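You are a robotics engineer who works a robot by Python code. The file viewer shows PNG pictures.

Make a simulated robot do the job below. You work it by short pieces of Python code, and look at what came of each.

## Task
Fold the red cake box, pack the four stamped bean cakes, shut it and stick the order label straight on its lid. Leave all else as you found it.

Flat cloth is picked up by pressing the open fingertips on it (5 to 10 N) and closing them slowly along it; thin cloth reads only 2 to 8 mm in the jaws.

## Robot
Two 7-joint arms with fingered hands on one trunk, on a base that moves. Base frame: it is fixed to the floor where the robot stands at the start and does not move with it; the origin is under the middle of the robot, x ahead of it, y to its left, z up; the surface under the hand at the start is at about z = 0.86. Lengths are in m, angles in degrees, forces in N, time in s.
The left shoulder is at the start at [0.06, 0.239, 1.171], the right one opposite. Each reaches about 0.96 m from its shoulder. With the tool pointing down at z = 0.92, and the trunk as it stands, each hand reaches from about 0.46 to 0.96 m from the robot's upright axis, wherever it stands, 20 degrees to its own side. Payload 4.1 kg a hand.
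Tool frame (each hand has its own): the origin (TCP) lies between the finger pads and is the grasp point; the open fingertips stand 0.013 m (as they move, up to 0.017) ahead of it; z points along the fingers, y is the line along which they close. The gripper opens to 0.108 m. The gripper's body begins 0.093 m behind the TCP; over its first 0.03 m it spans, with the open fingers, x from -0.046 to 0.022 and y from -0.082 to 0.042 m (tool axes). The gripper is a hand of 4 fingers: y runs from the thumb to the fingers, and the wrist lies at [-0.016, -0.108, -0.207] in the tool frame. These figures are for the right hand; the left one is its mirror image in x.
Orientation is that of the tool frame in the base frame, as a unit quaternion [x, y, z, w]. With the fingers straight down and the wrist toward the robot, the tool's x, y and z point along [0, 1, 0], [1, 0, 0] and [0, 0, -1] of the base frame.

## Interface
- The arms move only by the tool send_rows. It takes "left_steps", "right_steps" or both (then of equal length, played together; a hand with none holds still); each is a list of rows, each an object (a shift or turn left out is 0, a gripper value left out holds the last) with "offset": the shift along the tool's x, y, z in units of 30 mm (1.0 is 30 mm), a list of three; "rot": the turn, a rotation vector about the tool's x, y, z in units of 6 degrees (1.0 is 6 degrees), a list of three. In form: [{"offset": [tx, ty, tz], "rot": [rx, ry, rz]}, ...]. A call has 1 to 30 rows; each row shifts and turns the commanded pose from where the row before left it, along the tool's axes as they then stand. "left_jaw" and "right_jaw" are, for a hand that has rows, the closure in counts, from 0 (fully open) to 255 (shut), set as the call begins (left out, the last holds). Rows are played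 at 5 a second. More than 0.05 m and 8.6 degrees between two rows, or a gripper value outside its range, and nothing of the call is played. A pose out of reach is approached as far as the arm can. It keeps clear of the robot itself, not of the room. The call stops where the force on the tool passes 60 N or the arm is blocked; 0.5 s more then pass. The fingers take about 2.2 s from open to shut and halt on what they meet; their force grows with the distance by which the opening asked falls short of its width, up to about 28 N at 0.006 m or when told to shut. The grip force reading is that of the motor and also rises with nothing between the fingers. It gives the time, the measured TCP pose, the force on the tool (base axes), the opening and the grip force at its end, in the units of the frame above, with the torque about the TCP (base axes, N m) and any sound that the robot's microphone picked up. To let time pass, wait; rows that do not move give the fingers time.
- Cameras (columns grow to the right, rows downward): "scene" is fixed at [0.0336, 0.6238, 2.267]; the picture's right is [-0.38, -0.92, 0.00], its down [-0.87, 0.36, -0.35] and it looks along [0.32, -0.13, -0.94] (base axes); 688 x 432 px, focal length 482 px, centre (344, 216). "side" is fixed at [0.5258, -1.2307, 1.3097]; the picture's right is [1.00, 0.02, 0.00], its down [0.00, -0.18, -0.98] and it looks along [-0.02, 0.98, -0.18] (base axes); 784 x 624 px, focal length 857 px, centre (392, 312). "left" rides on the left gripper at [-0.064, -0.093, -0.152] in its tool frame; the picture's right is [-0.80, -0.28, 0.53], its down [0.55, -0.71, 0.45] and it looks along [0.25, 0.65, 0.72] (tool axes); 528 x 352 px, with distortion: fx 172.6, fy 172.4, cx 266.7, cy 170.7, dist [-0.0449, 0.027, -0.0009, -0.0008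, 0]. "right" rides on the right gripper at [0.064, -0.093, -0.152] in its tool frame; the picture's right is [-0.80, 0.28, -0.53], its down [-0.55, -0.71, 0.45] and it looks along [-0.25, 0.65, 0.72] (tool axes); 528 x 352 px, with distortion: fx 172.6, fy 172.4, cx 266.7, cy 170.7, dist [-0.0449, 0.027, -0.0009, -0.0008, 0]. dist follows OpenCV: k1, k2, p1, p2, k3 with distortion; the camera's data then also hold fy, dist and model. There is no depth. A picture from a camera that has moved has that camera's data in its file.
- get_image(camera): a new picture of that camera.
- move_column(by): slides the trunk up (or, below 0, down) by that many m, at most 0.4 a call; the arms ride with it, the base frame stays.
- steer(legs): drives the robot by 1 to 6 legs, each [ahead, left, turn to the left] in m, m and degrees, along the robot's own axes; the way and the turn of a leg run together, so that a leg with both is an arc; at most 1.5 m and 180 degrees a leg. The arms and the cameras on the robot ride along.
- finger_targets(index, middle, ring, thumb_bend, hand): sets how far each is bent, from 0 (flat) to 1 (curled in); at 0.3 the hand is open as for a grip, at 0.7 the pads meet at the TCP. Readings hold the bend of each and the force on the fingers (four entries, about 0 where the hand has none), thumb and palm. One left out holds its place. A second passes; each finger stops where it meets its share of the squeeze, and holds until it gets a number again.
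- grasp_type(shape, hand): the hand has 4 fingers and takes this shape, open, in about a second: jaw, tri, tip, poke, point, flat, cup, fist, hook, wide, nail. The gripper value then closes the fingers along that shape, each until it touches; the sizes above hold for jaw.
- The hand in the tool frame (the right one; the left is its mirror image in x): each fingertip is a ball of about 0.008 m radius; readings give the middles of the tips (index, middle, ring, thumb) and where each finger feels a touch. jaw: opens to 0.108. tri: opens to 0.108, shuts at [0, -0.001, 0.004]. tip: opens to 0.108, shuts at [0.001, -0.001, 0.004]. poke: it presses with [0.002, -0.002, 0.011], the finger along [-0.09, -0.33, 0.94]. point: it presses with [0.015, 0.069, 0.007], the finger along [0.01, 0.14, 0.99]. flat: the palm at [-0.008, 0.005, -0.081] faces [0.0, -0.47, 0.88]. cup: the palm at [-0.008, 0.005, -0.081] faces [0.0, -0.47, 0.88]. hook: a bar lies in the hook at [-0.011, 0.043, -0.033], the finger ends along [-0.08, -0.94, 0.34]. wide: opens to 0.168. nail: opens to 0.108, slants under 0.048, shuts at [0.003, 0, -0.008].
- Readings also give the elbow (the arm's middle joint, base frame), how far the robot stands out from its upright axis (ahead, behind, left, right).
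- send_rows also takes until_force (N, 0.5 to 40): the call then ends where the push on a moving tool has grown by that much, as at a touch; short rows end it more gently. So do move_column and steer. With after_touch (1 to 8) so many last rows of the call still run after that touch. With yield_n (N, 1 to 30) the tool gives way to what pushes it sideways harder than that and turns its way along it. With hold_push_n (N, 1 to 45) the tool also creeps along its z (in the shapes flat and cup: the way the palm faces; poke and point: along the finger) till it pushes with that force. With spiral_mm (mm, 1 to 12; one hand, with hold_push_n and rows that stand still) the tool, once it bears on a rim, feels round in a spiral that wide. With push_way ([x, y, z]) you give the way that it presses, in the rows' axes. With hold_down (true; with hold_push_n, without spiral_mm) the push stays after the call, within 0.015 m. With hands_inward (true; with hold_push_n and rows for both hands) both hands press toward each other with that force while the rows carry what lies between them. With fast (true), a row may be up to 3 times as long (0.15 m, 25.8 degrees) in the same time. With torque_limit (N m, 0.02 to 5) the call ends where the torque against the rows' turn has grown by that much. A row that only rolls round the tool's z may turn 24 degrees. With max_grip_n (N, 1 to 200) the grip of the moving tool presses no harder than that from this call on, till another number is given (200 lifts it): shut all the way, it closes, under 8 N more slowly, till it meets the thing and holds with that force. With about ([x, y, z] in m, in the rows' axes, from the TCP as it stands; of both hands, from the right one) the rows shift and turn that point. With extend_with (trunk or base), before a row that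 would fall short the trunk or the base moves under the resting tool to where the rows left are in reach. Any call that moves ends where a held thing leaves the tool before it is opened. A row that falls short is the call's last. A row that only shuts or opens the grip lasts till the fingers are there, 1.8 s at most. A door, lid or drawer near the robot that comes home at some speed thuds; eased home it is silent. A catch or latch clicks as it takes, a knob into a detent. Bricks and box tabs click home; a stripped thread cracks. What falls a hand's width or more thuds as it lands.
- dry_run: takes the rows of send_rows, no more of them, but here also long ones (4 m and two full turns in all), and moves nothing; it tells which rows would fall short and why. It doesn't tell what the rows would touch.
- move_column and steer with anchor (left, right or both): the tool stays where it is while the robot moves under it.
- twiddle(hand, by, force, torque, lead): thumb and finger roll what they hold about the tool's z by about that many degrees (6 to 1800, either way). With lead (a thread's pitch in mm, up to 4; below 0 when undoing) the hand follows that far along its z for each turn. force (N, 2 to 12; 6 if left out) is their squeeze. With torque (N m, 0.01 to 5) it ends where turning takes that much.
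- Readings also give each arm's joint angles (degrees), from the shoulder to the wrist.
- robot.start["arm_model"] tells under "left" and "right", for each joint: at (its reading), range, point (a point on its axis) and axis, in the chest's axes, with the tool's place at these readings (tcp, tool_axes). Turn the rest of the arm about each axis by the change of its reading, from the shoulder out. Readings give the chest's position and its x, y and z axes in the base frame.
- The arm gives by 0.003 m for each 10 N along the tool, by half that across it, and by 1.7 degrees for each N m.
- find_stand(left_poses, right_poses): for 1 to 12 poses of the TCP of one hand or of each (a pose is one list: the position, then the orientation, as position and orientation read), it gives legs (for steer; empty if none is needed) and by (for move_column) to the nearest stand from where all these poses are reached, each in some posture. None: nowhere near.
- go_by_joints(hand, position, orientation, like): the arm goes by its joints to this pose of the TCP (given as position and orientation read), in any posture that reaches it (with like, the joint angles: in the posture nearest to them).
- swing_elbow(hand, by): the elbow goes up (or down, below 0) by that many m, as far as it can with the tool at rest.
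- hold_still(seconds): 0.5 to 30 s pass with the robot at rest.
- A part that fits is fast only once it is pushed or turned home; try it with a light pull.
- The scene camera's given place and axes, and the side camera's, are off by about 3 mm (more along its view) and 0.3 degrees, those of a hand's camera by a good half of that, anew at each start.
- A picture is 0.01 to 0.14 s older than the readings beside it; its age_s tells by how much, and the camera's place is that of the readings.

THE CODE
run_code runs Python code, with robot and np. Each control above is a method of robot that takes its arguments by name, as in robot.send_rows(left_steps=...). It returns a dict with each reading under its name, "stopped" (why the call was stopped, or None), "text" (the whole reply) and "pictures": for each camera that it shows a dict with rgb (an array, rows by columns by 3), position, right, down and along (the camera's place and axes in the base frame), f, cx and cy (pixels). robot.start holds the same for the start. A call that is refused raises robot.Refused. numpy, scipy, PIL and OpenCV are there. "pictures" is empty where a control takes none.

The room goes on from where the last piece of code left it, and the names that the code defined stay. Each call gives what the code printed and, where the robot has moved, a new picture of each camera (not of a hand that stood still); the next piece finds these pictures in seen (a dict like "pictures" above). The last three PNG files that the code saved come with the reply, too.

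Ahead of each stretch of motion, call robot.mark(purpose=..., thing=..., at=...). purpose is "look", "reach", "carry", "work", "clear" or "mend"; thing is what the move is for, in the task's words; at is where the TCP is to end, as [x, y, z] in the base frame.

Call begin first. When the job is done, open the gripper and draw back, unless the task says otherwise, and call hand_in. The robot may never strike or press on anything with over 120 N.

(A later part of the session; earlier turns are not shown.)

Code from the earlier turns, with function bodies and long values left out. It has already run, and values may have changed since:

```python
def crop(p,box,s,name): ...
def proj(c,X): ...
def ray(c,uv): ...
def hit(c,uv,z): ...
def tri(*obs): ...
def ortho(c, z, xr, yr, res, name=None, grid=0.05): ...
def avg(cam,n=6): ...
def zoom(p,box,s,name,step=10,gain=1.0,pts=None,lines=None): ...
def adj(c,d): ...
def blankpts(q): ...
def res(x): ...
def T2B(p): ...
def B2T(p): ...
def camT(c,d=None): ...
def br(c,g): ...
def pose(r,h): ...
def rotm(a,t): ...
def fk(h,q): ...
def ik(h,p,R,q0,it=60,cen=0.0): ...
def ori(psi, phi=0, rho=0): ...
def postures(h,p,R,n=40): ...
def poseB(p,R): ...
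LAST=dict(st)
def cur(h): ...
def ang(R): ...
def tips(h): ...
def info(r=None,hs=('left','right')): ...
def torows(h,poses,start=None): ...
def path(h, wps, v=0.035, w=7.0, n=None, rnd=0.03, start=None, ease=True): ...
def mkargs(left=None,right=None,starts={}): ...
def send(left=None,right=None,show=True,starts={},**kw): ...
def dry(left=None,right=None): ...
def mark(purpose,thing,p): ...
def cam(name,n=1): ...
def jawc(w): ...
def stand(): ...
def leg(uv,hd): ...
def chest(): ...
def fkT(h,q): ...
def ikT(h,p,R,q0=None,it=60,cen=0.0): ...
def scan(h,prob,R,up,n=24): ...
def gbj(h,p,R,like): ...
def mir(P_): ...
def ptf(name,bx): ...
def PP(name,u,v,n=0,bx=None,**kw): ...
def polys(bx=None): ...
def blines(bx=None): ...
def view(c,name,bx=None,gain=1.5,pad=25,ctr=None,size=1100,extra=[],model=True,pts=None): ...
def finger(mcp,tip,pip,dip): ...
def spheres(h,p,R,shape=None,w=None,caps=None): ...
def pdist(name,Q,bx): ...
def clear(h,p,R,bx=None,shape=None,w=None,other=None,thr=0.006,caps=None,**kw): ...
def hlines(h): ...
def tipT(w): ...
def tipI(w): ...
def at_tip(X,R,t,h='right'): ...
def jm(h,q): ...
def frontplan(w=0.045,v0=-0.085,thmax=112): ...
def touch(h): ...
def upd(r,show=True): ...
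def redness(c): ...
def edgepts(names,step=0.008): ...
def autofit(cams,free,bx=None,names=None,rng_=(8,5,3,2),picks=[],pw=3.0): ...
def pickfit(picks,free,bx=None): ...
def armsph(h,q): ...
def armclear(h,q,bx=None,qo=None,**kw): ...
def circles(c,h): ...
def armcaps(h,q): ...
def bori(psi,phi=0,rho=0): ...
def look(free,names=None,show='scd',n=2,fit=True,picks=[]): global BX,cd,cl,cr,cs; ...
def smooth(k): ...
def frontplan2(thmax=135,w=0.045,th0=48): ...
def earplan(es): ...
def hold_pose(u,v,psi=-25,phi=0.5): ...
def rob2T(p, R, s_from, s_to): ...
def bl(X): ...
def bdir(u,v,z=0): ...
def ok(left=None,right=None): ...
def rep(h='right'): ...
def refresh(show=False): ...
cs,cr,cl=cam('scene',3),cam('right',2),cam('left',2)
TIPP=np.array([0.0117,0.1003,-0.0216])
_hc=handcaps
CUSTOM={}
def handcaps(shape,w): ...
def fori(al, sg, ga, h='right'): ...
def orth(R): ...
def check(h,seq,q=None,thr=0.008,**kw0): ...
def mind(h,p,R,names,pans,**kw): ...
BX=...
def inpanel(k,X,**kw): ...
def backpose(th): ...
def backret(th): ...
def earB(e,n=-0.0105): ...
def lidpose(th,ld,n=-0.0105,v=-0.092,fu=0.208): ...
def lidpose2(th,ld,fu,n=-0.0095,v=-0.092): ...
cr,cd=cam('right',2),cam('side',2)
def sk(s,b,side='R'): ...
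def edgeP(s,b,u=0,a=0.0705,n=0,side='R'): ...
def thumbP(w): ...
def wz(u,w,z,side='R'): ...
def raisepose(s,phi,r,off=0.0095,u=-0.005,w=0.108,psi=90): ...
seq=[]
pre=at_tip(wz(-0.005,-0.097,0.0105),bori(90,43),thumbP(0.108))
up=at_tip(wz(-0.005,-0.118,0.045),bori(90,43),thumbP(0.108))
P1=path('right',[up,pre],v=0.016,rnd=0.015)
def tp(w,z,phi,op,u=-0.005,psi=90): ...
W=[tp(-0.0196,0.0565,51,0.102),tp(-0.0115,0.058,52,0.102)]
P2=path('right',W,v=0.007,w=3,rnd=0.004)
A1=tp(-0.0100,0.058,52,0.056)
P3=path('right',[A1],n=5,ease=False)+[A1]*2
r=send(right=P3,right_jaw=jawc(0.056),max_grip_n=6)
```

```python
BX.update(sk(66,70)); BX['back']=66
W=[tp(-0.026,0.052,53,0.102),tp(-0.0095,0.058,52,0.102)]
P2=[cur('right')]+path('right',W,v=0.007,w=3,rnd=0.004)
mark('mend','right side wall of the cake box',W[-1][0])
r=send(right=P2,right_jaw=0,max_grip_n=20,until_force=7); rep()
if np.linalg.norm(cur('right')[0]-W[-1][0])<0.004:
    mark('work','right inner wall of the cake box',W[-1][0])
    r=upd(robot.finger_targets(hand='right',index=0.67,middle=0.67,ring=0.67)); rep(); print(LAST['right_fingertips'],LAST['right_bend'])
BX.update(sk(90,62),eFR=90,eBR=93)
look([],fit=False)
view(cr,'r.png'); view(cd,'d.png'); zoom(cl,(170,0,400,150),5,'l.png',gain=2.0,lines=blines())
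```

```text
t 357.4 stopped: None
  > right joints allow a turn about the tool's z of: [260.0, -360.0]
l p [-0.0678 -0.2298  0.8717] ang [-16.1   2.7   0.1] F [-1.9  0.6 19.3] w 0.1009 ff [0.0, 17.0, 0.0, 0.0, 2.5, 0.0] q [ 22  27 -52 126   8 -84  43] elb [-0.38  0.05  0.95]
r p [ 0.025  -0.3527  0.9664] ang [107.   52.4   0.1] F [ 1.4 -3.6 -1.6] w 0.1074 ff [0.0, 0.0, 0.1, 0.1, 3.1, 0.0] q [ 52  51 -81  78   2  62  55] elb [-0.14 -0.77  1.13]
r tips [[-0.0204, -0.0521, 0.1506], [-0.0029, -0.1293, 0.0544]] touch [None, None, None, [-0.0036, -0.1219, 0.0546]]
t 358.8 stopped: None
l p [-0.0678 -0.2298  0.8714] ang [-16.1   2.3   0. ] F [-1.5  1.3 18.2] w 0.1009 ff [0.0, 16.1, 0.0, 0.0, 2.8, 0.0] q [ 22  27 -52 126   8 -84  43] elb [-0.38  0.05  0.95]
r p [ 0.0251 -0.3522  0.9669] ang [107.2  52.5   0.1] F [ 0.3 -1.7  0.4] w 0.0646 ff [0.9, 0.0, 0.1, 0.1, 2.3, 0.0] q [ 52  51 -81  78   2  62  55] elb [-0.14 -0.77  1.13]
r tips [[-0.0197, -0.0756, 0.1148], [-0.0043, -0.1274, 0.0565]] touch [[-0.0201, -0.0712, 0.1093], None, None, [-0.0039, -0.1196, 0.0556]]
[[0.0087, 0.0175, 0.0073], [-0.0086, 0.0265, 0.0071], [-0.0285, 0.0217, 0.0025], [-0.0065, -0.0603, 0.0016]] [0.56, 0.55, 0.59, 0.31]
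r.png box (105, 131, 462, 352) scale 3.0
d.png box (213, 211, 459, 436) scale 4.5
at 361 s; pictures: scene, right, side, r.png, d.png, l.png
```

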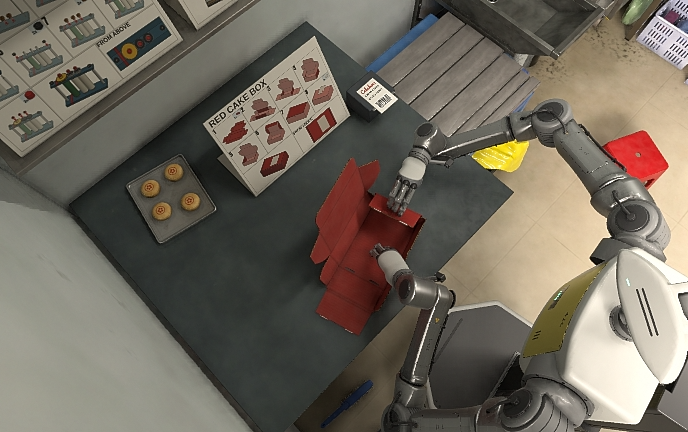

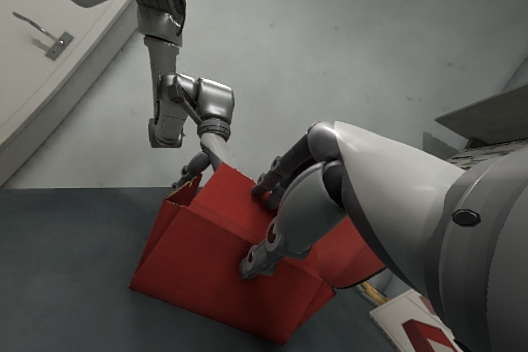

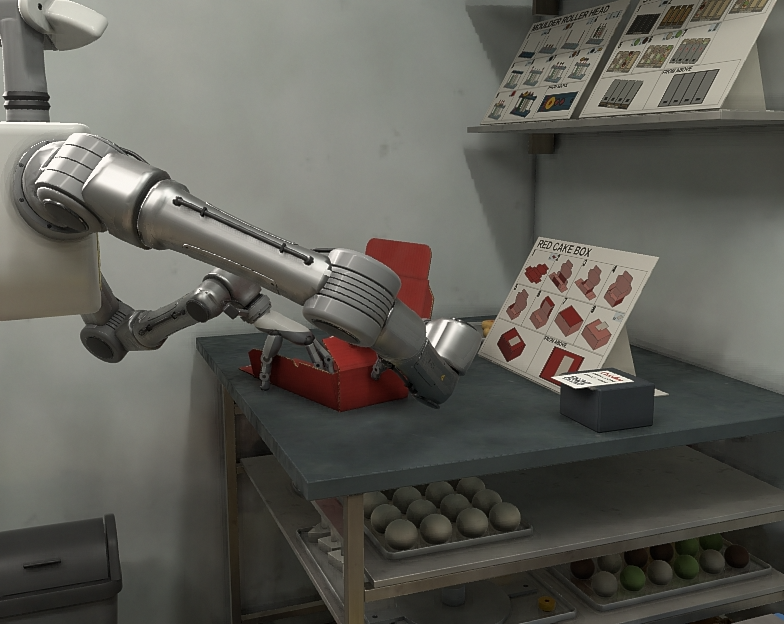

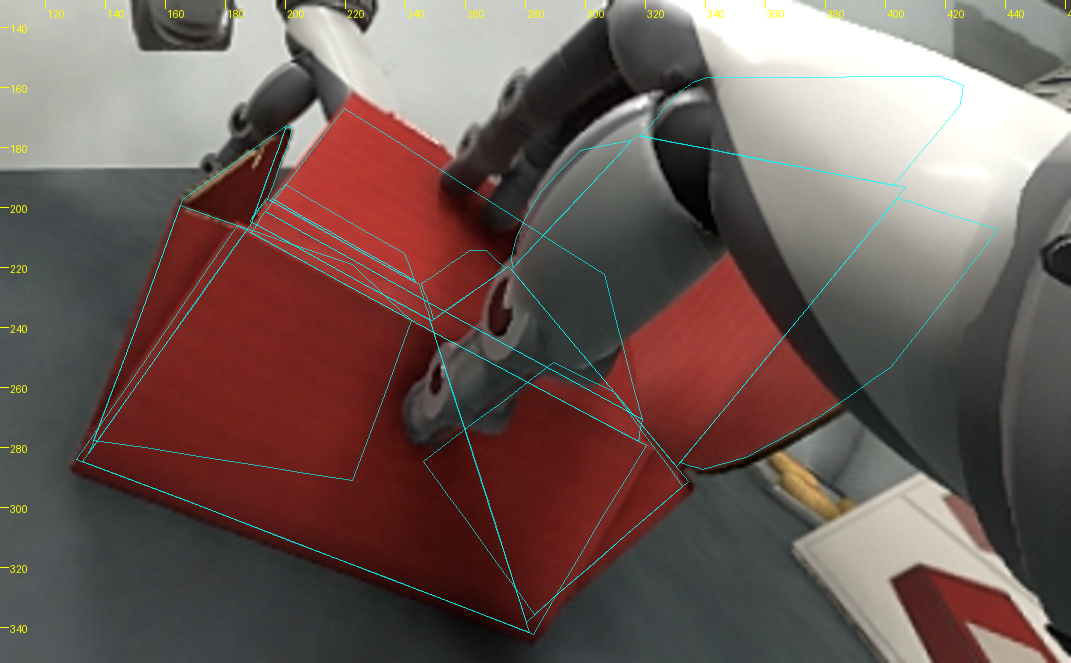

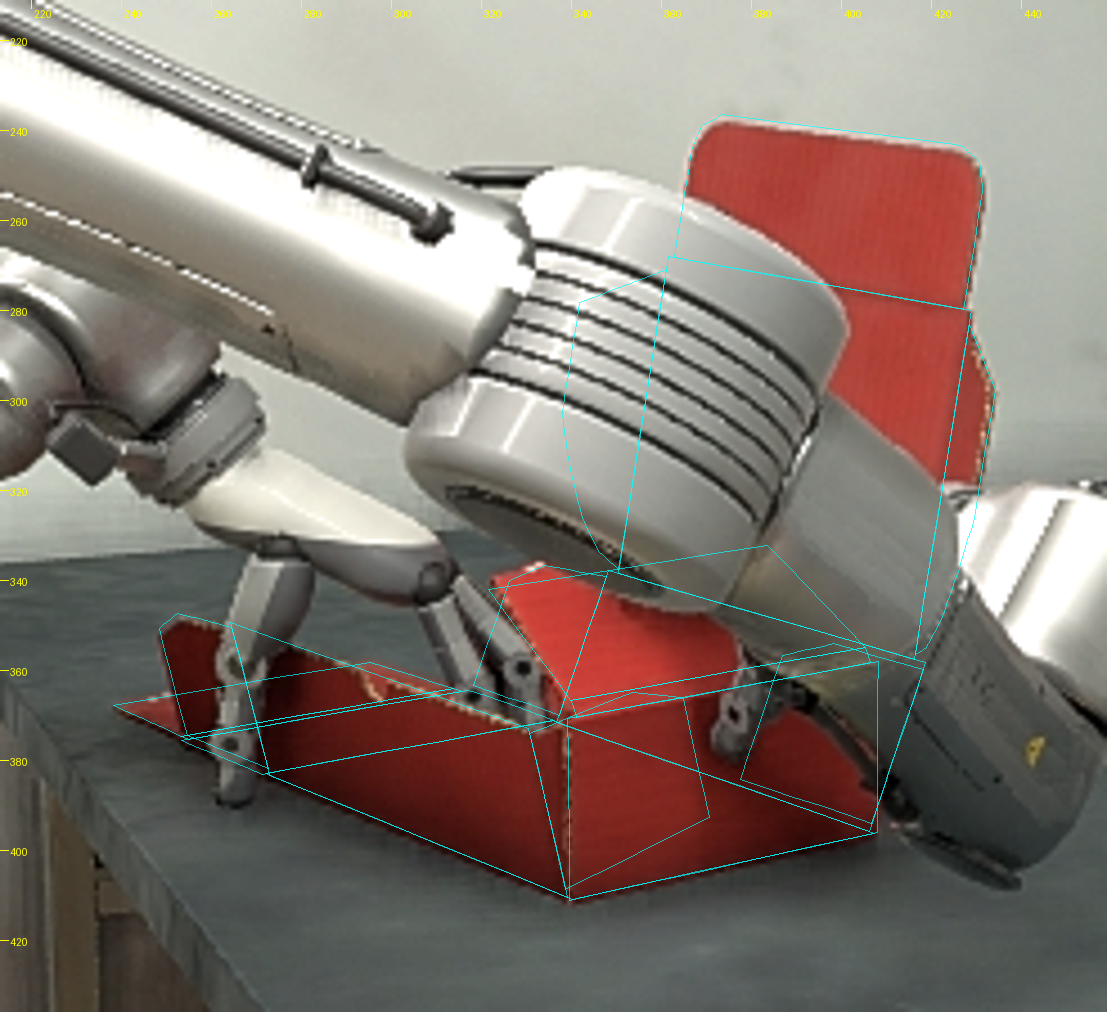

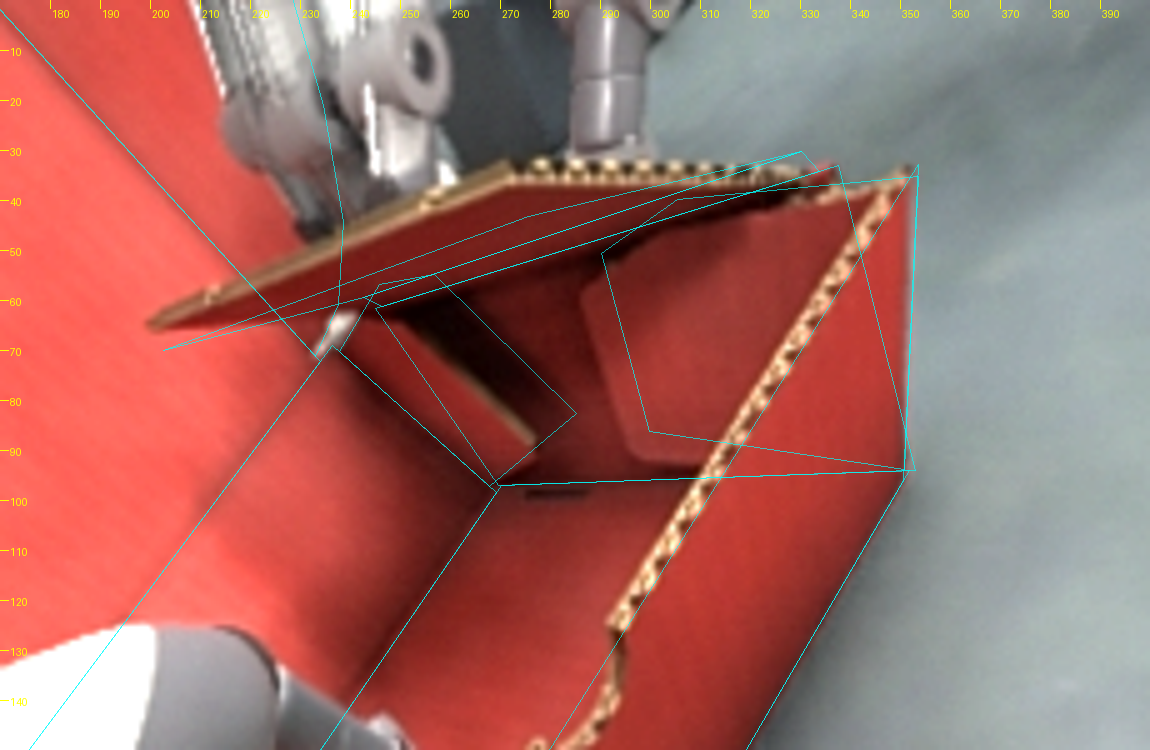

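```python
refresh(True); rep(); print(LAST['right_fingertips'],LAST['right_bend'])
look([],fit=False,n=3)
zoom(cl,(190,20,370,120),6,'l.png',gain=2.6)
BX=pickfit([(cl,'eBR',(0.08,-0.188),(276.5,89.5)),(cl,'eFR',(-0.133,-0.188),(286,59)),(cl,'eFR',(-0.08,-0.188),(296.5,91.5))],['eBR','eFR'])
```

```text
t 363.1 stopped: None
l p [-0.0678 -0.2298  0.8716] ang [-16.1   2.6   0. ] F [-1.6  2.1 19.3] w 0.1009 ff [0.0, 16.8, 0.0, 0.0, 2.7, 0.1] q [ 22  27 -52 126   8 -84  43] elb [-0.38  0.05  0.95]
r p [ 0.025  -0.3521  0.9667] ang [107.   52.5   0.1] F [ 0.4 -2.5  0.5] w 0.0629 ff [0.2, 0.0, 0.0, 0.0, 2.3, 0.0] q [ 52  51 -81  78   2  62  55] elb [-0.14 -0.77  1.13]
r tips [[-0.0213, -0.075, 0.1133], [-0.0046, -0.1265, 0.0574]] touch [None, None, None, [-0.004, -0.1193, 0.0567]]
[[0.0103, 0.0168, 0.0085], [-0.0102, 0.0122, 0.0038], [-0.0273, 0.0134, 0.0001], [-0.0064, -0.0589, 0.0017]] [0.58, 0.67, 0.66, 0.33]
{'eBR': 106.2, 'eFR': 99.8} [ 2.7  2.   0.4 -0.9  0.2  1.3]
at 366 s; pictures: scene, side, l.png
```

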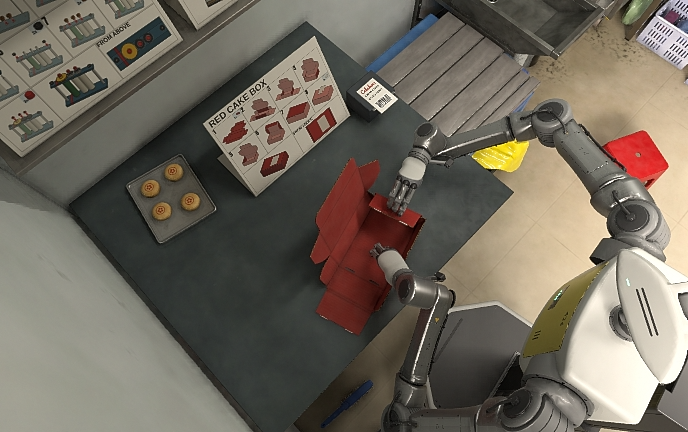

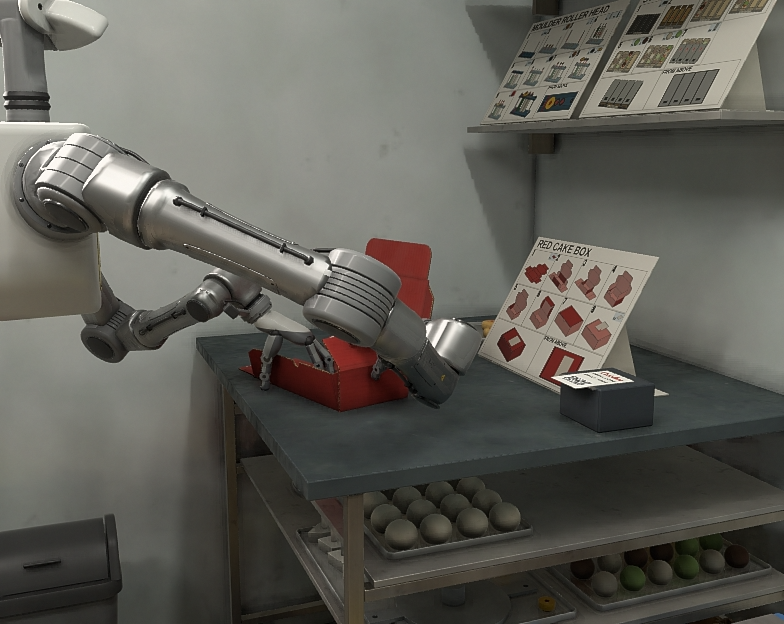

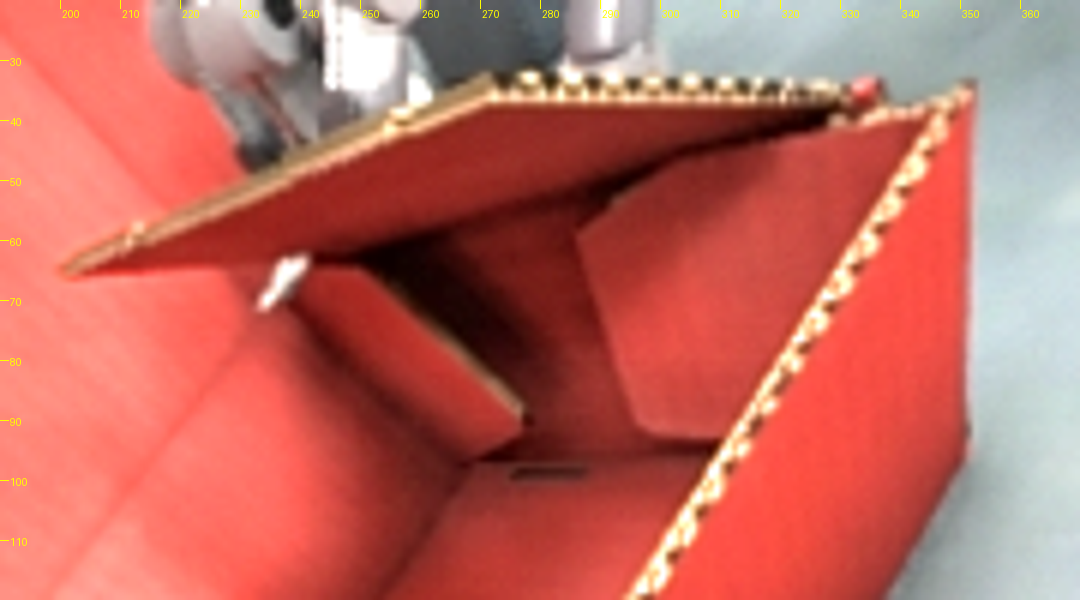

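```python
TH_=np.array(LAST['right_fingertips'][3])
def tq(w,z,phi,u=-0.005,psi=90): return at_tip(wz(u,w,z),bori(psi,phi),TH_)
W=[tq(-0.009,0.057,46),tq(-0.0098,0.056,40),tq(-0.010,0.055,34)]
P2=path('right',W,v=0.007,w=2.5,rnd=0.002); print(len(P2))
if ok(right=P2):
    r=send(right=P2,until_force=6); rep()
    BX.update(sk(90,83))
    look(['back','front'],names=['back','lid','front','eBL','eFL','flap','wL'],n=2)
    view(cr,'r.png'); view(cd,'d.png'); zoom(cl,(170,0,400,150),5,'l.png',gain=2.4)
```

```text
9
t 370.0 stopped: stopped in row 8 (right hand): the force on the tool changed by as much as was asked; the commanded pose now lies on the row's line, as far along as the tool got
  > right joints allow a turn about the tool's z of: [250.0, -360.0]
  > stopped in row 8 (right hand): the force on the tool changed by as much as was asked; the commanded pose now lies on the row's line, as far along as the tool got
l p [-0.0676 -0.2305  0.8726] ang [-16.1   2.5  -0.1] F [-2.3  0.3 20.4] w 0.1009 ff [0.0, 16.9, 0.0, 0.0, 2.3, 0.0] q [ 22  27 -52 126   8 -84  43] elb [-0.38  0.05  0.95]
r p [ 0.022  -0.3461  0.9588] ang [107.1  38.4  -0.2] F [0.5 0.4 3.4] w 0.0553 ff [0.4, 3.0, 0.0, 0.0, 0.2, 0.0] q [ 58  54 -86  83  -6  52  62] elb [-0.12 -0.77  1.17]
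r tips [[-0.0214, -0.0706, 0.0997], [-0.0048, -0.1275, 0.0605]] touch [[-0.0207, -0.0691, 0.0927], [-0.0017, -0.0699, 0.0925], None, None]
{'back': 68.1, 'front': 78.5} n 284 med 0.63
r.png box (119, 111, 504, 349) scale 3.0
d.png box (213, 210, 456, 436) scale 4.5
at 372 s; pictures: scene, right, side, r.png, d.png, l.png
```

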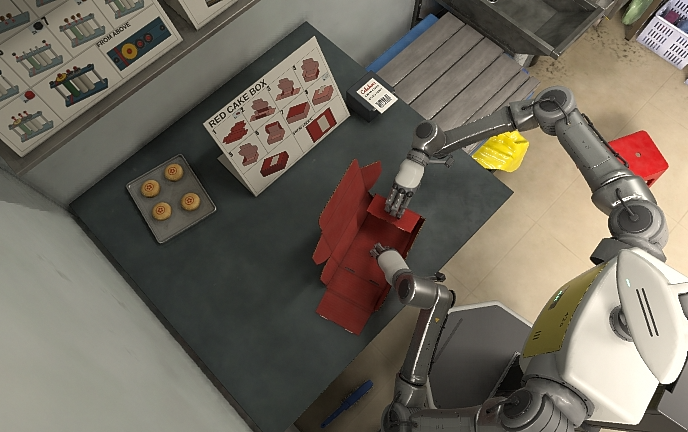

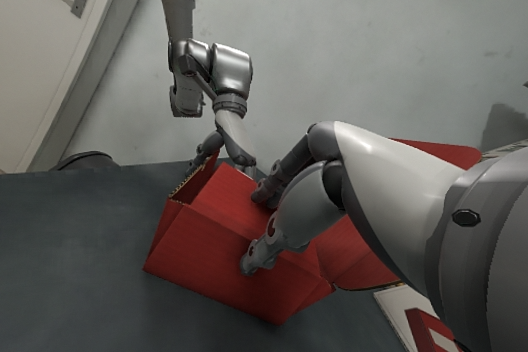

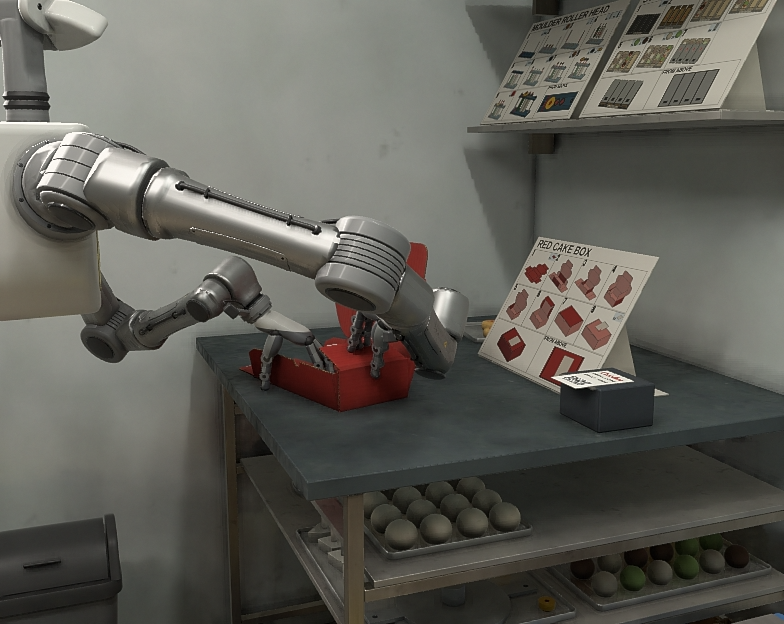

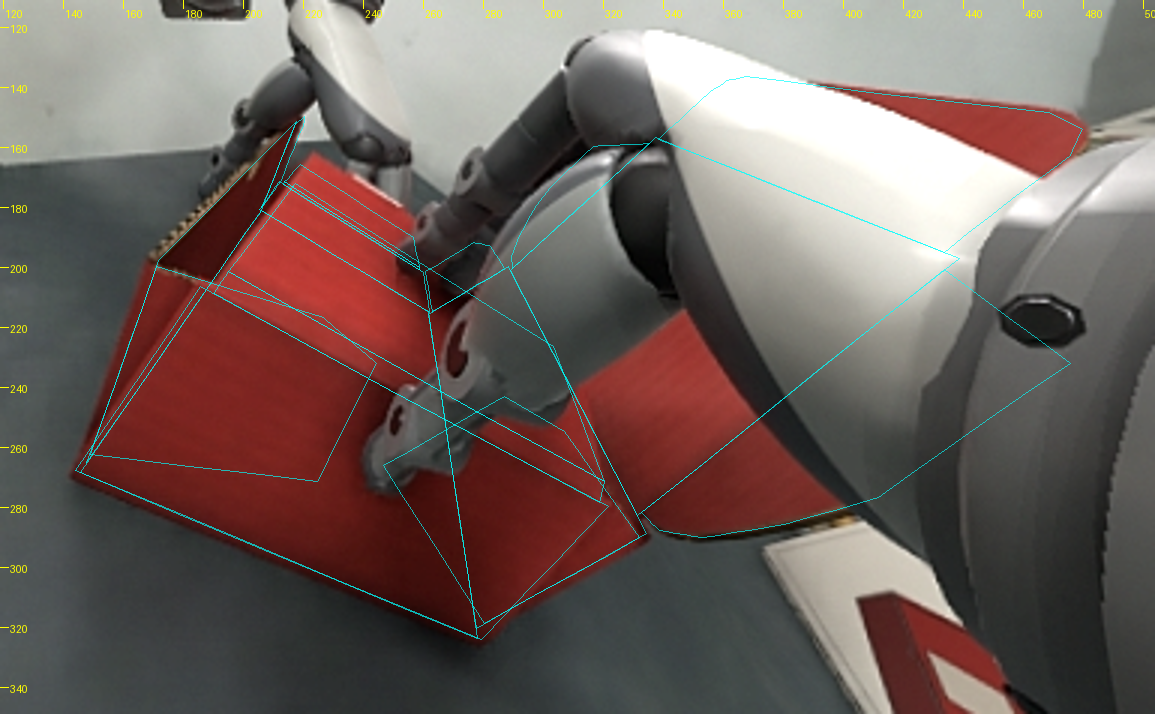

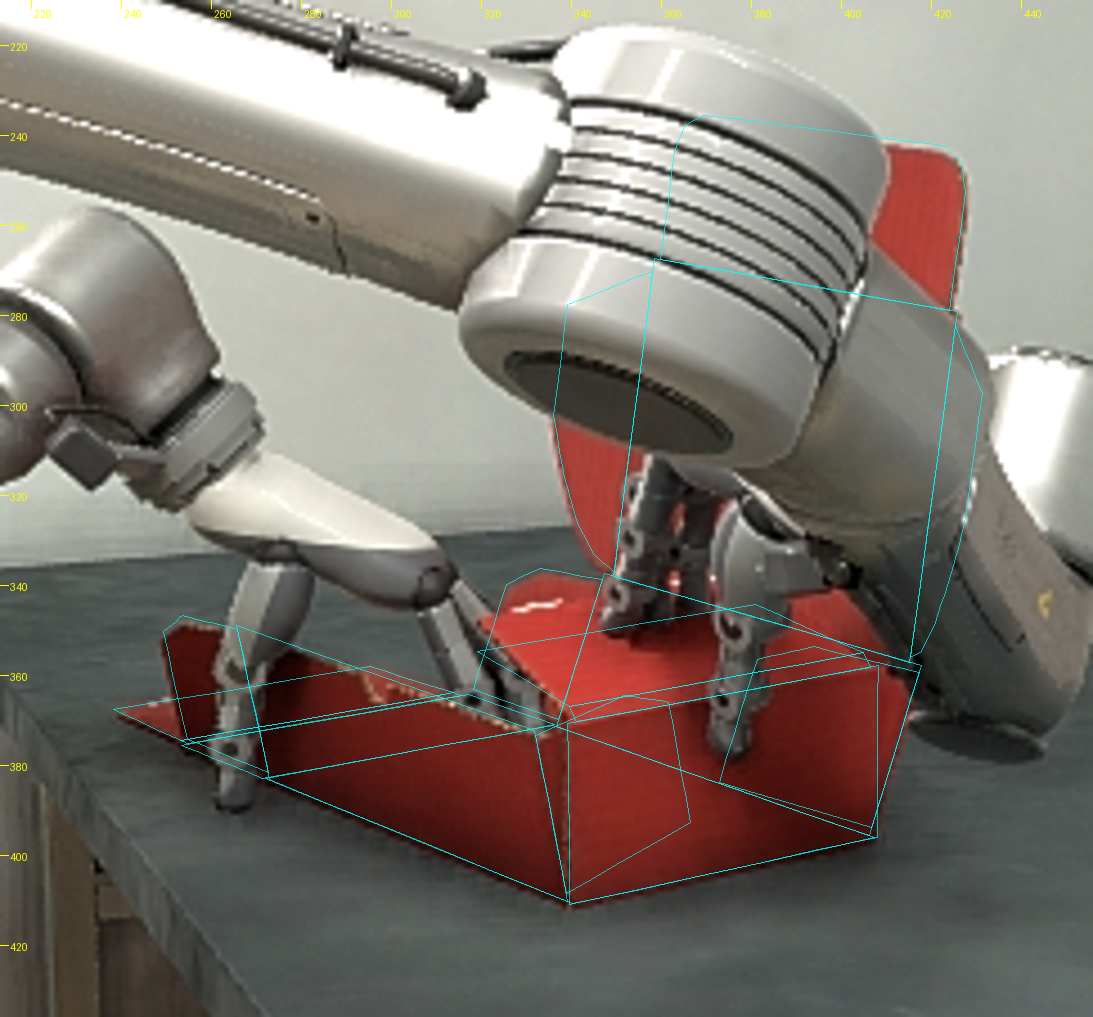

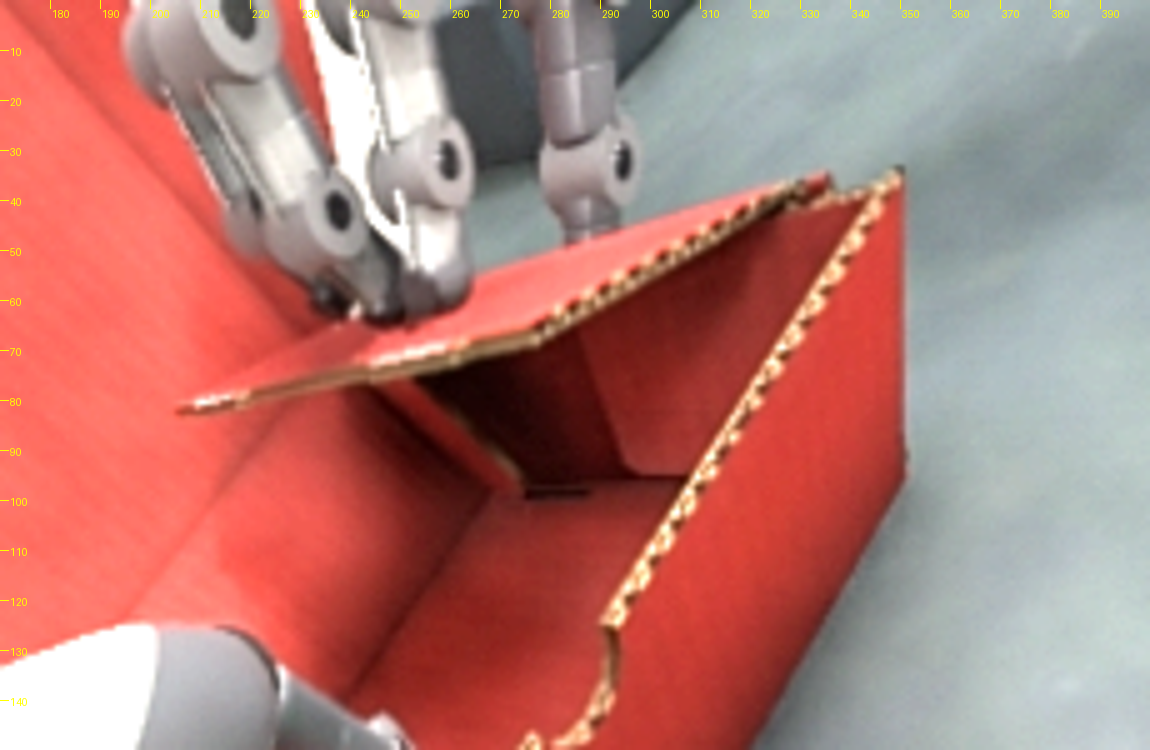

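```python
TH_=np.array(LAST['right_fingertips'][3]); print(LAST['right_fingertips'],LAST['right_bend'])
W=[tq(-0.0092,0.058,32),tq(-0.0100,0.056,25),tq(-0.0105,0.054,19)]
P2=path('right',W,v=0.005,w=2.0,rnd=0.002); print(len(P2))
if ok(right=P2):
    r=send(right=P2,until_force=7); rep()
    BX.update(sk(90,100))
    look(['back','front'],names=['back','lid','front','eBL','eFL','flap','wL'],n=2)
    view(cr,'r.png'); view(cd,'d.png'); zoom(cl,(170,0,400,150),5,'l.png',gain=2.4)
```

```text
[[0.0092, 0.0131, 0.0072], [-0.0109, 0.0113, 0.0054], [-0.0273, 0.0134, 0.0001], [-0.0071, -0.0559, 0.0026]] [0.6, 0.67, 0.66, 0.31]
11
t 375.3 stopped: stopped in row 4 (right hand): the force on the tool changed by as much as was asked; the commanded pose now lies on the row's line, as far along as the tool got
  > right joints allow a turn about the tool's z of: [190.0, -360.0]
  > stopped in row 4 (right hand): the force on the tool changed by as much as was asked; the commanded pose now lies on the row's line, as far along as the tool got
l p [-0.0674 -0.2307  0.8723] ang [-16.1   2.4   0. ] F [-0.3  0.5 19.1] w 0.1002 ff [0.0, 15.4, 0.0, 0.0, 2.9, 0.0] q [ 22  27 -52 126   9 -84  43] elb [-0.38  0.06  0.94]
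r p [ 0.0218 -0.3447  0.9578] ang [106.9  33.3   0. ] F [-0.5  0.1  4.3] w 0.0517 ff [3.8, 0.1, 0.0, 0.0, 0.0, 0.0] q [ 62  54 -89  85  -9  48  66] elb [-0.12 -0.77  1.19]
r tips [[-0.0211, -0.0738, 0.096], [-0.0047, -0.1288, 0.0624]] touch [[-0.0246, -0.0683, 0.0904], None, None, None]
{'back': 69.0, 'front': 78.9} n 290 med 0.6
r.png box (122, 103, 528, 342) scale 2.5
d.png box (213, 210, 454, 436) scale 4.5
at 377 s; pictures: scene, right, side, r.png, d.png, l.png
```

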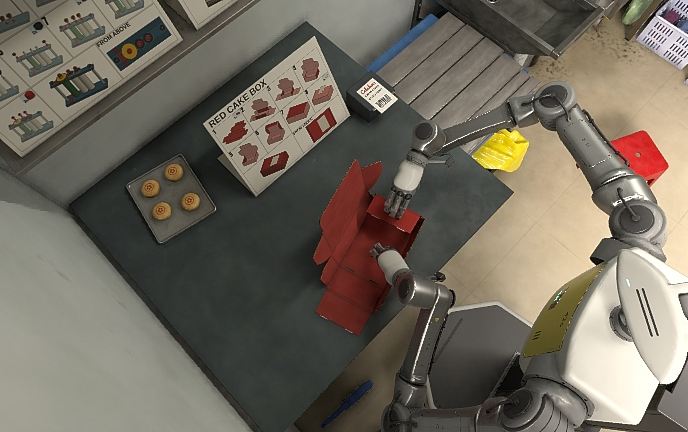

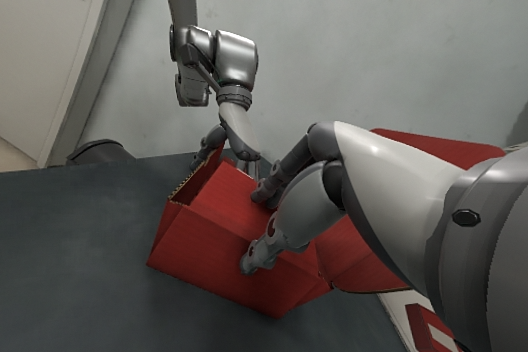

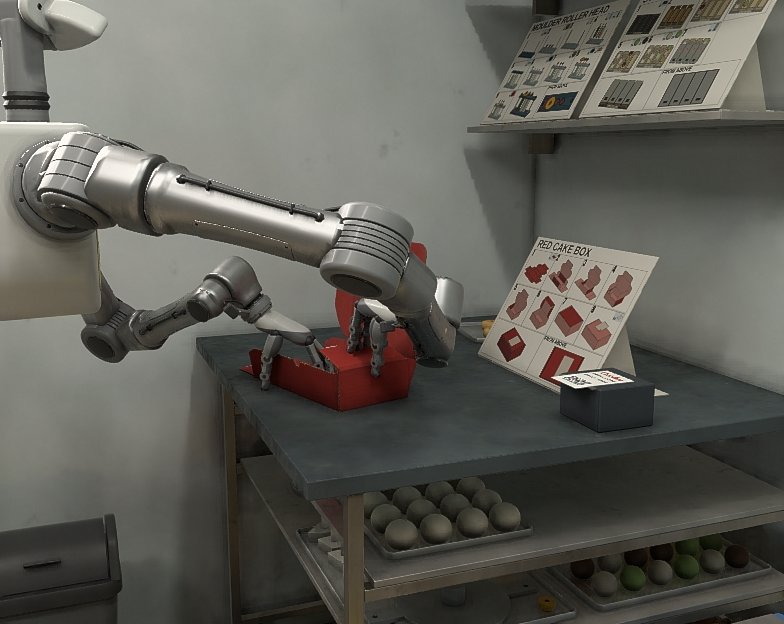

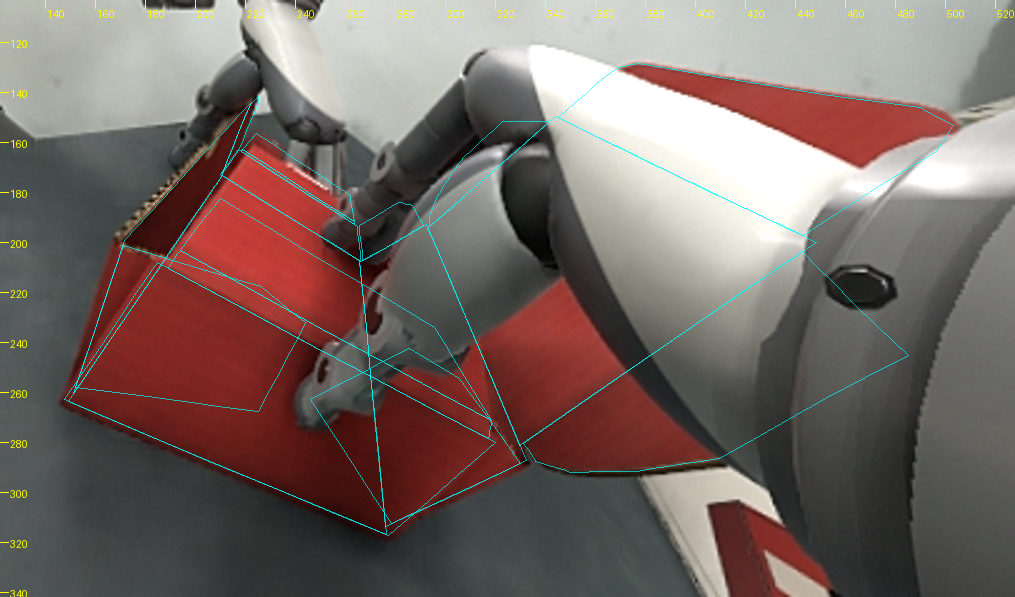

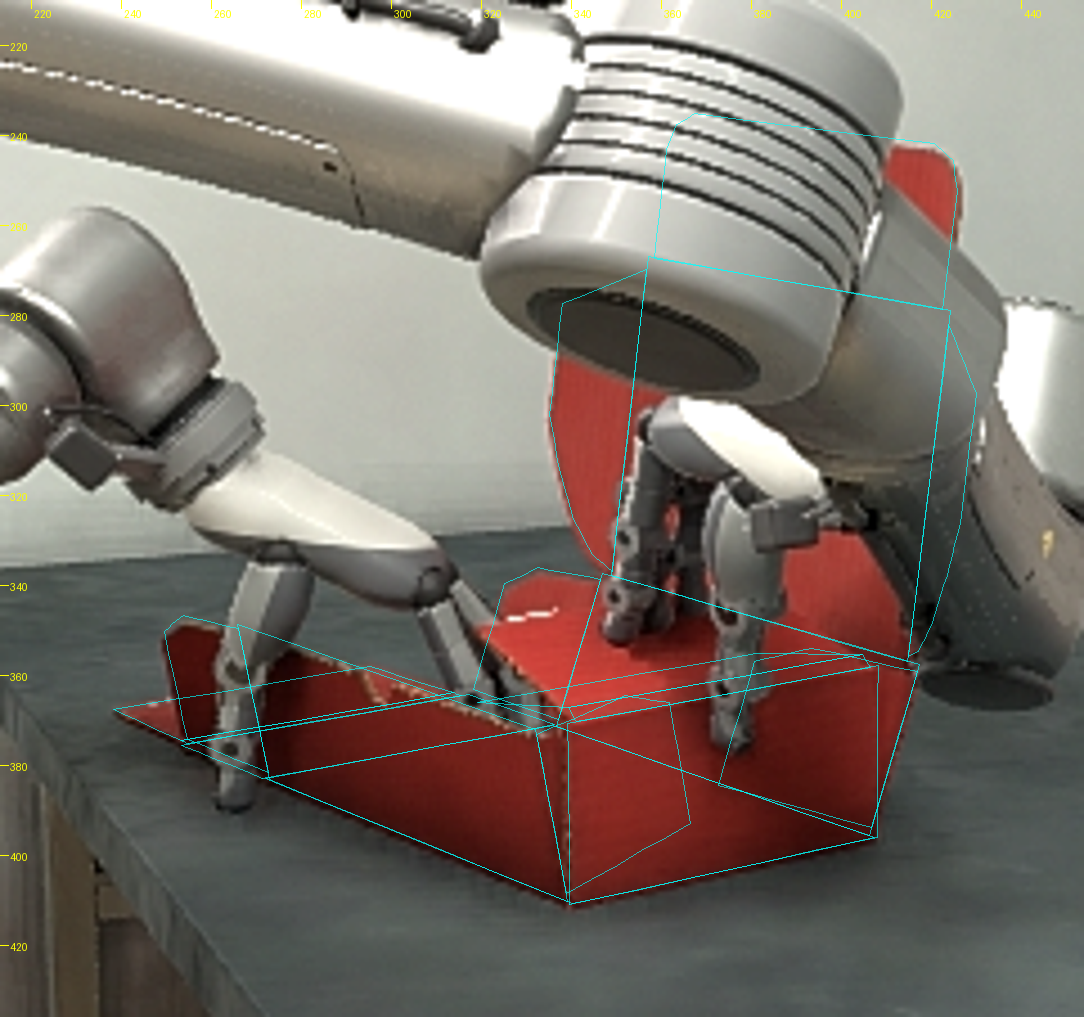

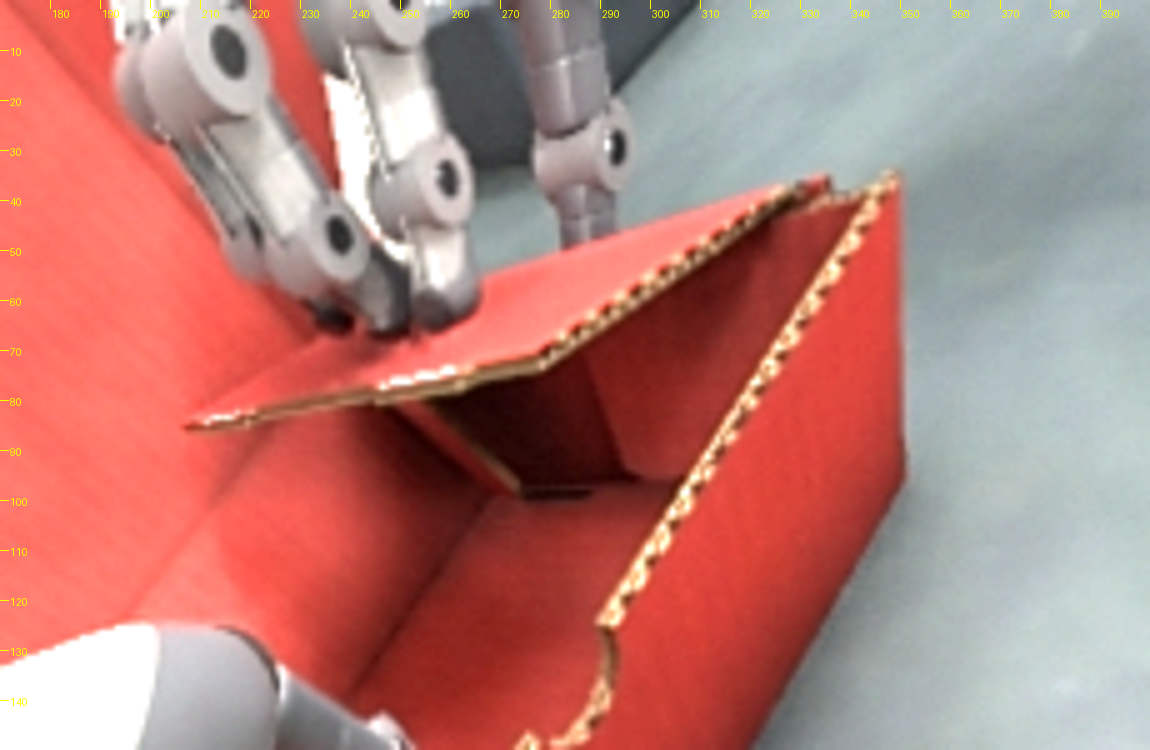

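```python
BX.update(sk(90,78)); BX.update(eBR=112,eFR=100)
MX=np.diag([-1.,1,1])
def mirr(p,R):
    # mirror a right-hand pose about the blank's middle plane -> left-hand pose
    Rb=rotm([0,0,1],np.radians(BX['yaw'])); M=Rb@np.diag([1.,-1,1])@Rb.T; c=np.array([BX['u'],BX['v'],0])
    return (c+M@(np.array(p)-c), M@R@MX)
def lidL(th,ld,fu,n=-0.0095,v=-0.088,al=86,sg=18,ga=30):
    kw=dict(back=th,lid=ld)
    return ((th,ld),mirr(*at_tip(PP('lid',fu,v,n,**kw),orth(fori(al,sg,ga)),TIPP)),kw)
p,R=cur('left')
w1=(p+bdir(-0.02,0.015,0.10),R)
w2=mirr(*at_tip(PP('base',0.03,-0.235,0.165),orth(fori(70,28,15)),TIPP))
w3=lidL(69,12,0.255,-0.035,-0.215,al=82)
w4=lidL(69,12,0.255,-0.024,-0.090,al=84)
seq=[('w1',w1,{}),('w2',w2,{}),w3,w4,lidL(70,12,0.255),lidL(80,14,0.255),lidL(90,16,0.255)]
q=check('left',seq,caps=CUSTOM['caps'],shape='fingers',thr=0.015)
def show_elbow(h,seq,q=None):
    q=LAST[h+'_joint angles'] if q is None else q
    for lab,(p,R),kw in seq:
        q,e,pts=ikT(h,p,R,q,it=40); print(lab,'elb',pts[3].round(2),'wr',pts[5].round(2),'e %.3f'%e)
show_elbow('left',seq)
# later poses of the left hand
nl=mirr(*at_tip(PP('base',-0.004,-0.2828,0.008),bori(62,10),tipT(0.045)))
seq2=[('ear0',mirr(*at_tip(PP('base',0.09,-0.165,0.045),orth(fori(86,30,20)),TIPP)),{}),('ear130',mirr(*at_tip(PP('base',0.04,-0.085,0.045),orth(fori(80,30,15)),TIPP)),{}),('nail',nl,{}),('nail2',mirr(*at_tip(PP('base',-0.004,-0.15,0.11),bori(62,10),tipT(0.045))),{}),('raise0',mirr(*raisepose(13,43,0.0795,0.0087)),{}),('raise',mirr(*raisepose(90,52,0.058)),{}),('pinch',mirr(*tp(-0.0093,0.04,0,0.01)),{})]
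check('left',seq2,q=q,thr=-1); show_elbow('left',seq2,q)
```

```text
w1 | other i2-i3 12 || j4:5  [  28   27  -47  139   17 -101   45] arm: table 129 box 172(iL) other 203 wall 224
w2 | other i3-i3 237 || j4:26  [ 15  74 -17 118 101 -47 -49] arm: table 247 box 304(wL) other 355 wall 22
(69, 12) | other i3-i3 272 || j6:46  [ 39  52 -19  75 113 -69 -94] arm: table 207 box 254(wL) other 354 wall 58
(69, 12) i2-lid 11, i3-lid 12, i1-wL 1, i2-wL 7, i3-wL 12, palm-wL 4, | other i3-i3 179 || j6:56  [ 43  46 -27  84 105 -59 -83] arm: table 199 box 145(wL) other 332 wall 123
(70, 12) i1-lid 13, i2-lid -3, i3-lid -2, i1-wL -10, i2-wL -6, i3-wL -1, palm-wL 1, | other i3-i3 164 || j6:55  [ 42  47 -27  87 106 -60 -83] arm: table 201 box 146(wL) other 330 wall 119
(80, 14) i1-lid 13, i2-lid -2, i3-lid -1, i1-wL -6, i2-wL -3, i3-wL 0, palm-wL 3, | other i3-i3 137 || j4:48  [ 38  50 -26  96 104 -57 -78] arm: table 212 box 146(wL) other 321 wall 102
(90, 16) i1-lid 14, i2-lid -1, i3-lid 0, i1-wL -1, i2-wL -0, i3-wL 1, palm-wL 6, t3-wL 13, | other i3-i3 113 || j4:40  [ 34  53 -26 104 103 -54 -74] arm: table 219 box 147(wL) other 314 wall 88
w1 elb [-0.34  0.06  0.97] wr [-0.2  -0.17  1.17] e 0.000
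w2 elb [-0.49  0.26  1.17] wr [-0.16  0.19  1.16] e 0.000
(69, 12) elb [-0.33  0.19  1.11] wr [0.01 0.24 1.12] e 0.000
(69, 12) elb [-0.3   0.16  1.1 ] wr [0.04 0.12 1.12] e 0.000
(70, 12) elb [-0.3   0.16  1.1 ] wr [0.04 0.12 1.13] e 0.000
(80, 14) elb [-0.33  0.18  1.09] wr [0.   0.11 1.13] e 0.000
(90, 16) elb [-0.36  0.19  1.09] wr [-0.03  0.1   1.13] e 0.000
ear0 | other m1-i3 255 || j6:54  [ 34  51 -32  87 102 -61 -80] arm: table 135 box 157(wL) other 341 wall 95
ear130 | other m1-i3 173 || j4:37  [ 29  52 -39 107  84 -48 -49] arm: table 135 box 134(wL) other 253 wall 91
nail | other palm-i3 239 || j4:26  [ 16  60 -34 118  68 -44 -13] arm: table 144 box 169(eFL) other 314 wall 60
nail2 | other i1-i3 87 || j4:18  [ 31  50 -38 126  54 -61  11] arm: table 209 box 159(wL) other 226 wall 103
raise0 | other m2-i3 127 || j5:40  [ 19  48 -22 102 124 -55 -73] arm: table 77 box 114(iL) other 323 wall 104
raise | other i3-i3 52 || j5:38  [ 21  43 -22 105 126 -51 -71] arm: table 96 box 103(iL) other 281 wall 126
pinch | other palm-i3 83 || j4:29  [ 48  54 -59 115  80 -54 -20] arm: table 203 box 81(wL) other 184 wall 97
ear0 elb [-0.35  0.18  1.09] wr [-0.01  0.16  1.05] e 0.000
ear130 elb [-0.38  0.19  1.07] wr [-0.06  0.06  1.05] e 0.000
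nail elb [-0.46  0.22  1.08] wr [-0.14  0.1   1.05] e 0.000
nail2 elb [-0.36  0.18  1.06] wr [-0.11 -0.03  1.15] e 0.000
raise0 elb [-0.43  0.18  1.03] wr [-0.1   0.1   0.99] e 0.000
raise elb [-0.41  0.15  1.01] wr [-0.08  0.05  1.01] e 0.000
pinch elb [-0.3   0.18  1.14] wr [-0.05 -0.04  1.11] e 0.000
at 377 s; pictures: none, as the robot has not moved
```

```python
POINTCAPS=CUSTOM['caps']
def jawcaps(wf,wt):
    F=_hc('jaw',wf)[:9]+_hc('jaw',wt)[9:]; return F
CUSTOM['caps']=jawcaps(0.012,0.096)
IDX=(0.009,0.0615,0.004)
def hookL(th,ld,fu,n,v=0.128,psi=-25,phi=14):
    kw=dict(back=th,lid=ld)
    return ((th,ld,fu,n),at_tip(PP('lid',fu,v,n,**kw),bori(psi,phi),IDX,'left'),kw)
p,R=cur('left')
w1=(p+bdir(0.0,0.02,0.105),bori(-30,8))
w2=at_tip(PP('base',0.075,0.132,0.235),bori(-25,14),IDX,'left')
seq=[('w1',w1,{}),('w2',w2,{}),hookL(69,12,0.312,-0.022,0.132),hookL(69,12,0.270,-0.019),hookL(70,12,0.268,-0.010),hookL(80,14,0.268,-0.010),hookL(90,15,0.268,-0.010)]
q=check('left',seq,shape='jaw',w=0.108,thr=0.015); show_elbow('left',seq)
PL=path('left',[s[1] for s in seq[:4]],v=0.028,w=5,rnd=0.025); print(len(PL),ok(left=PL))
for pr in PL: print(clear('left',*pr,thr=0.012))
```

```text
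w1 | other i3-m2 83 || j4:6  [ 26  28 -46 138  11 -96  46] arm: table 138 box 175(eFL) other 256 wall 218
w2 | other i3-r1 211 || j4:6  [ 32  39 -25 138  29 -94  42] arm: table 162 box 228(iL) other 327 wall 152
(69, 12, 0.312, -0.022) | other i3-r1 237 || j4:19  [ 36  38 -24 125  30 -86  36] arm: table 157 box 204(flap) other 296 wall 157
(69, 12, 0.27, -0.019) i2-lid 14, i1-wL 10, i2-wL -6, i3-wL -2, | other i2-r1 219 || j4:20  [ 31  37 -27 124  26 -82  36] arm: table 154 box 193(flap) other 272 wall 163
(70, 12, 0.268, -0.01) i2-lid 13, i3-lid 13, i1-wL 14, i2-wL -9, i3-wL -8, m2-wL 8, m3-wL 9, | other i3-r1 213 || j4:17  [ 30  37 -27 127  25 -83  37] arm: table 156 box 196(eFL) other 276 wall 162
(80, 14, 0.268, -0.01) i2-lid 13, i3-lid 13, i1-wL 14, i2-wL -9, i3-wL -8, m2-wL 11, m3-wL 9, | other i3-r1 199 || j4:10  [ 28  37 -27 134  24 -87  39] arm: table 162 box 185(flap) other 293 wall 160
(90, 15, 0.268, -0.01) i2-lid 14, i3-lid 13, i1-wL 14, i2-wL -6, i3-wL -5, m2-wL 14, m3-wL 9, | other i3-m1 189 || j4:5  [ 26  37 -29 139  21 -91  41] arm: table 169 box 175(flap) other 307 wall 160
w1 elb [-0.35  0.06  0.97] wr [-0.2  -0.17  1.17] e 0.000
w2 elb [-0.33  0.13  1.03] wr [-0.17 -0.06  1.26] e 0.000
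(69, 12, 0.312, -0.022) elb [-0.31  0.12  1.04] wr [-0.1  -0.04  1.25] e 0.000
(69, 12, 0.27, -0.019) elb [-0.34  0.12  1.02] wr [-0.1  -0.04  1.21] e 0.000
(70, 12, 0.268, -0.01) elb [-0.34  0.12  1.01] wr [-0.12 -0.05  1.21] e 0.000
(80, 14, 0.268, -0.01) elb [-0.35  0.12  1.01] wr [-0.15 -0.06  1.22] e 0.000
(90, 15, 0.268, -0.01) elb [-0.37  0.12  1.  ] wr [-0.18 -0.07  1.22] e 0.000
16 True
t1-front -8, t2-front -4, t3-front 11, | other i1-i3 79
t2-front 2, t3-front 7, | other i1-i3 80
t2-front 10, t3-front 9, | other i2-i3 82
| other i3-m2 84
| other i3-m2 92
| other i3-m1 105
| other i3-m1 122
| other i3-m1 142
| other i3-m1 164
| other i3-m1 187
| other i3-r1 207
| other i3-r1 218
| other i3-r1 226
| other i3-r1 231
i2-wL 1, i3-wL 2, | other i3-r1 223
i1-wL 10, i2-wL -7, i3-wL -3, | other i2-r1 218
at 379 s; pictures: scene, side
```

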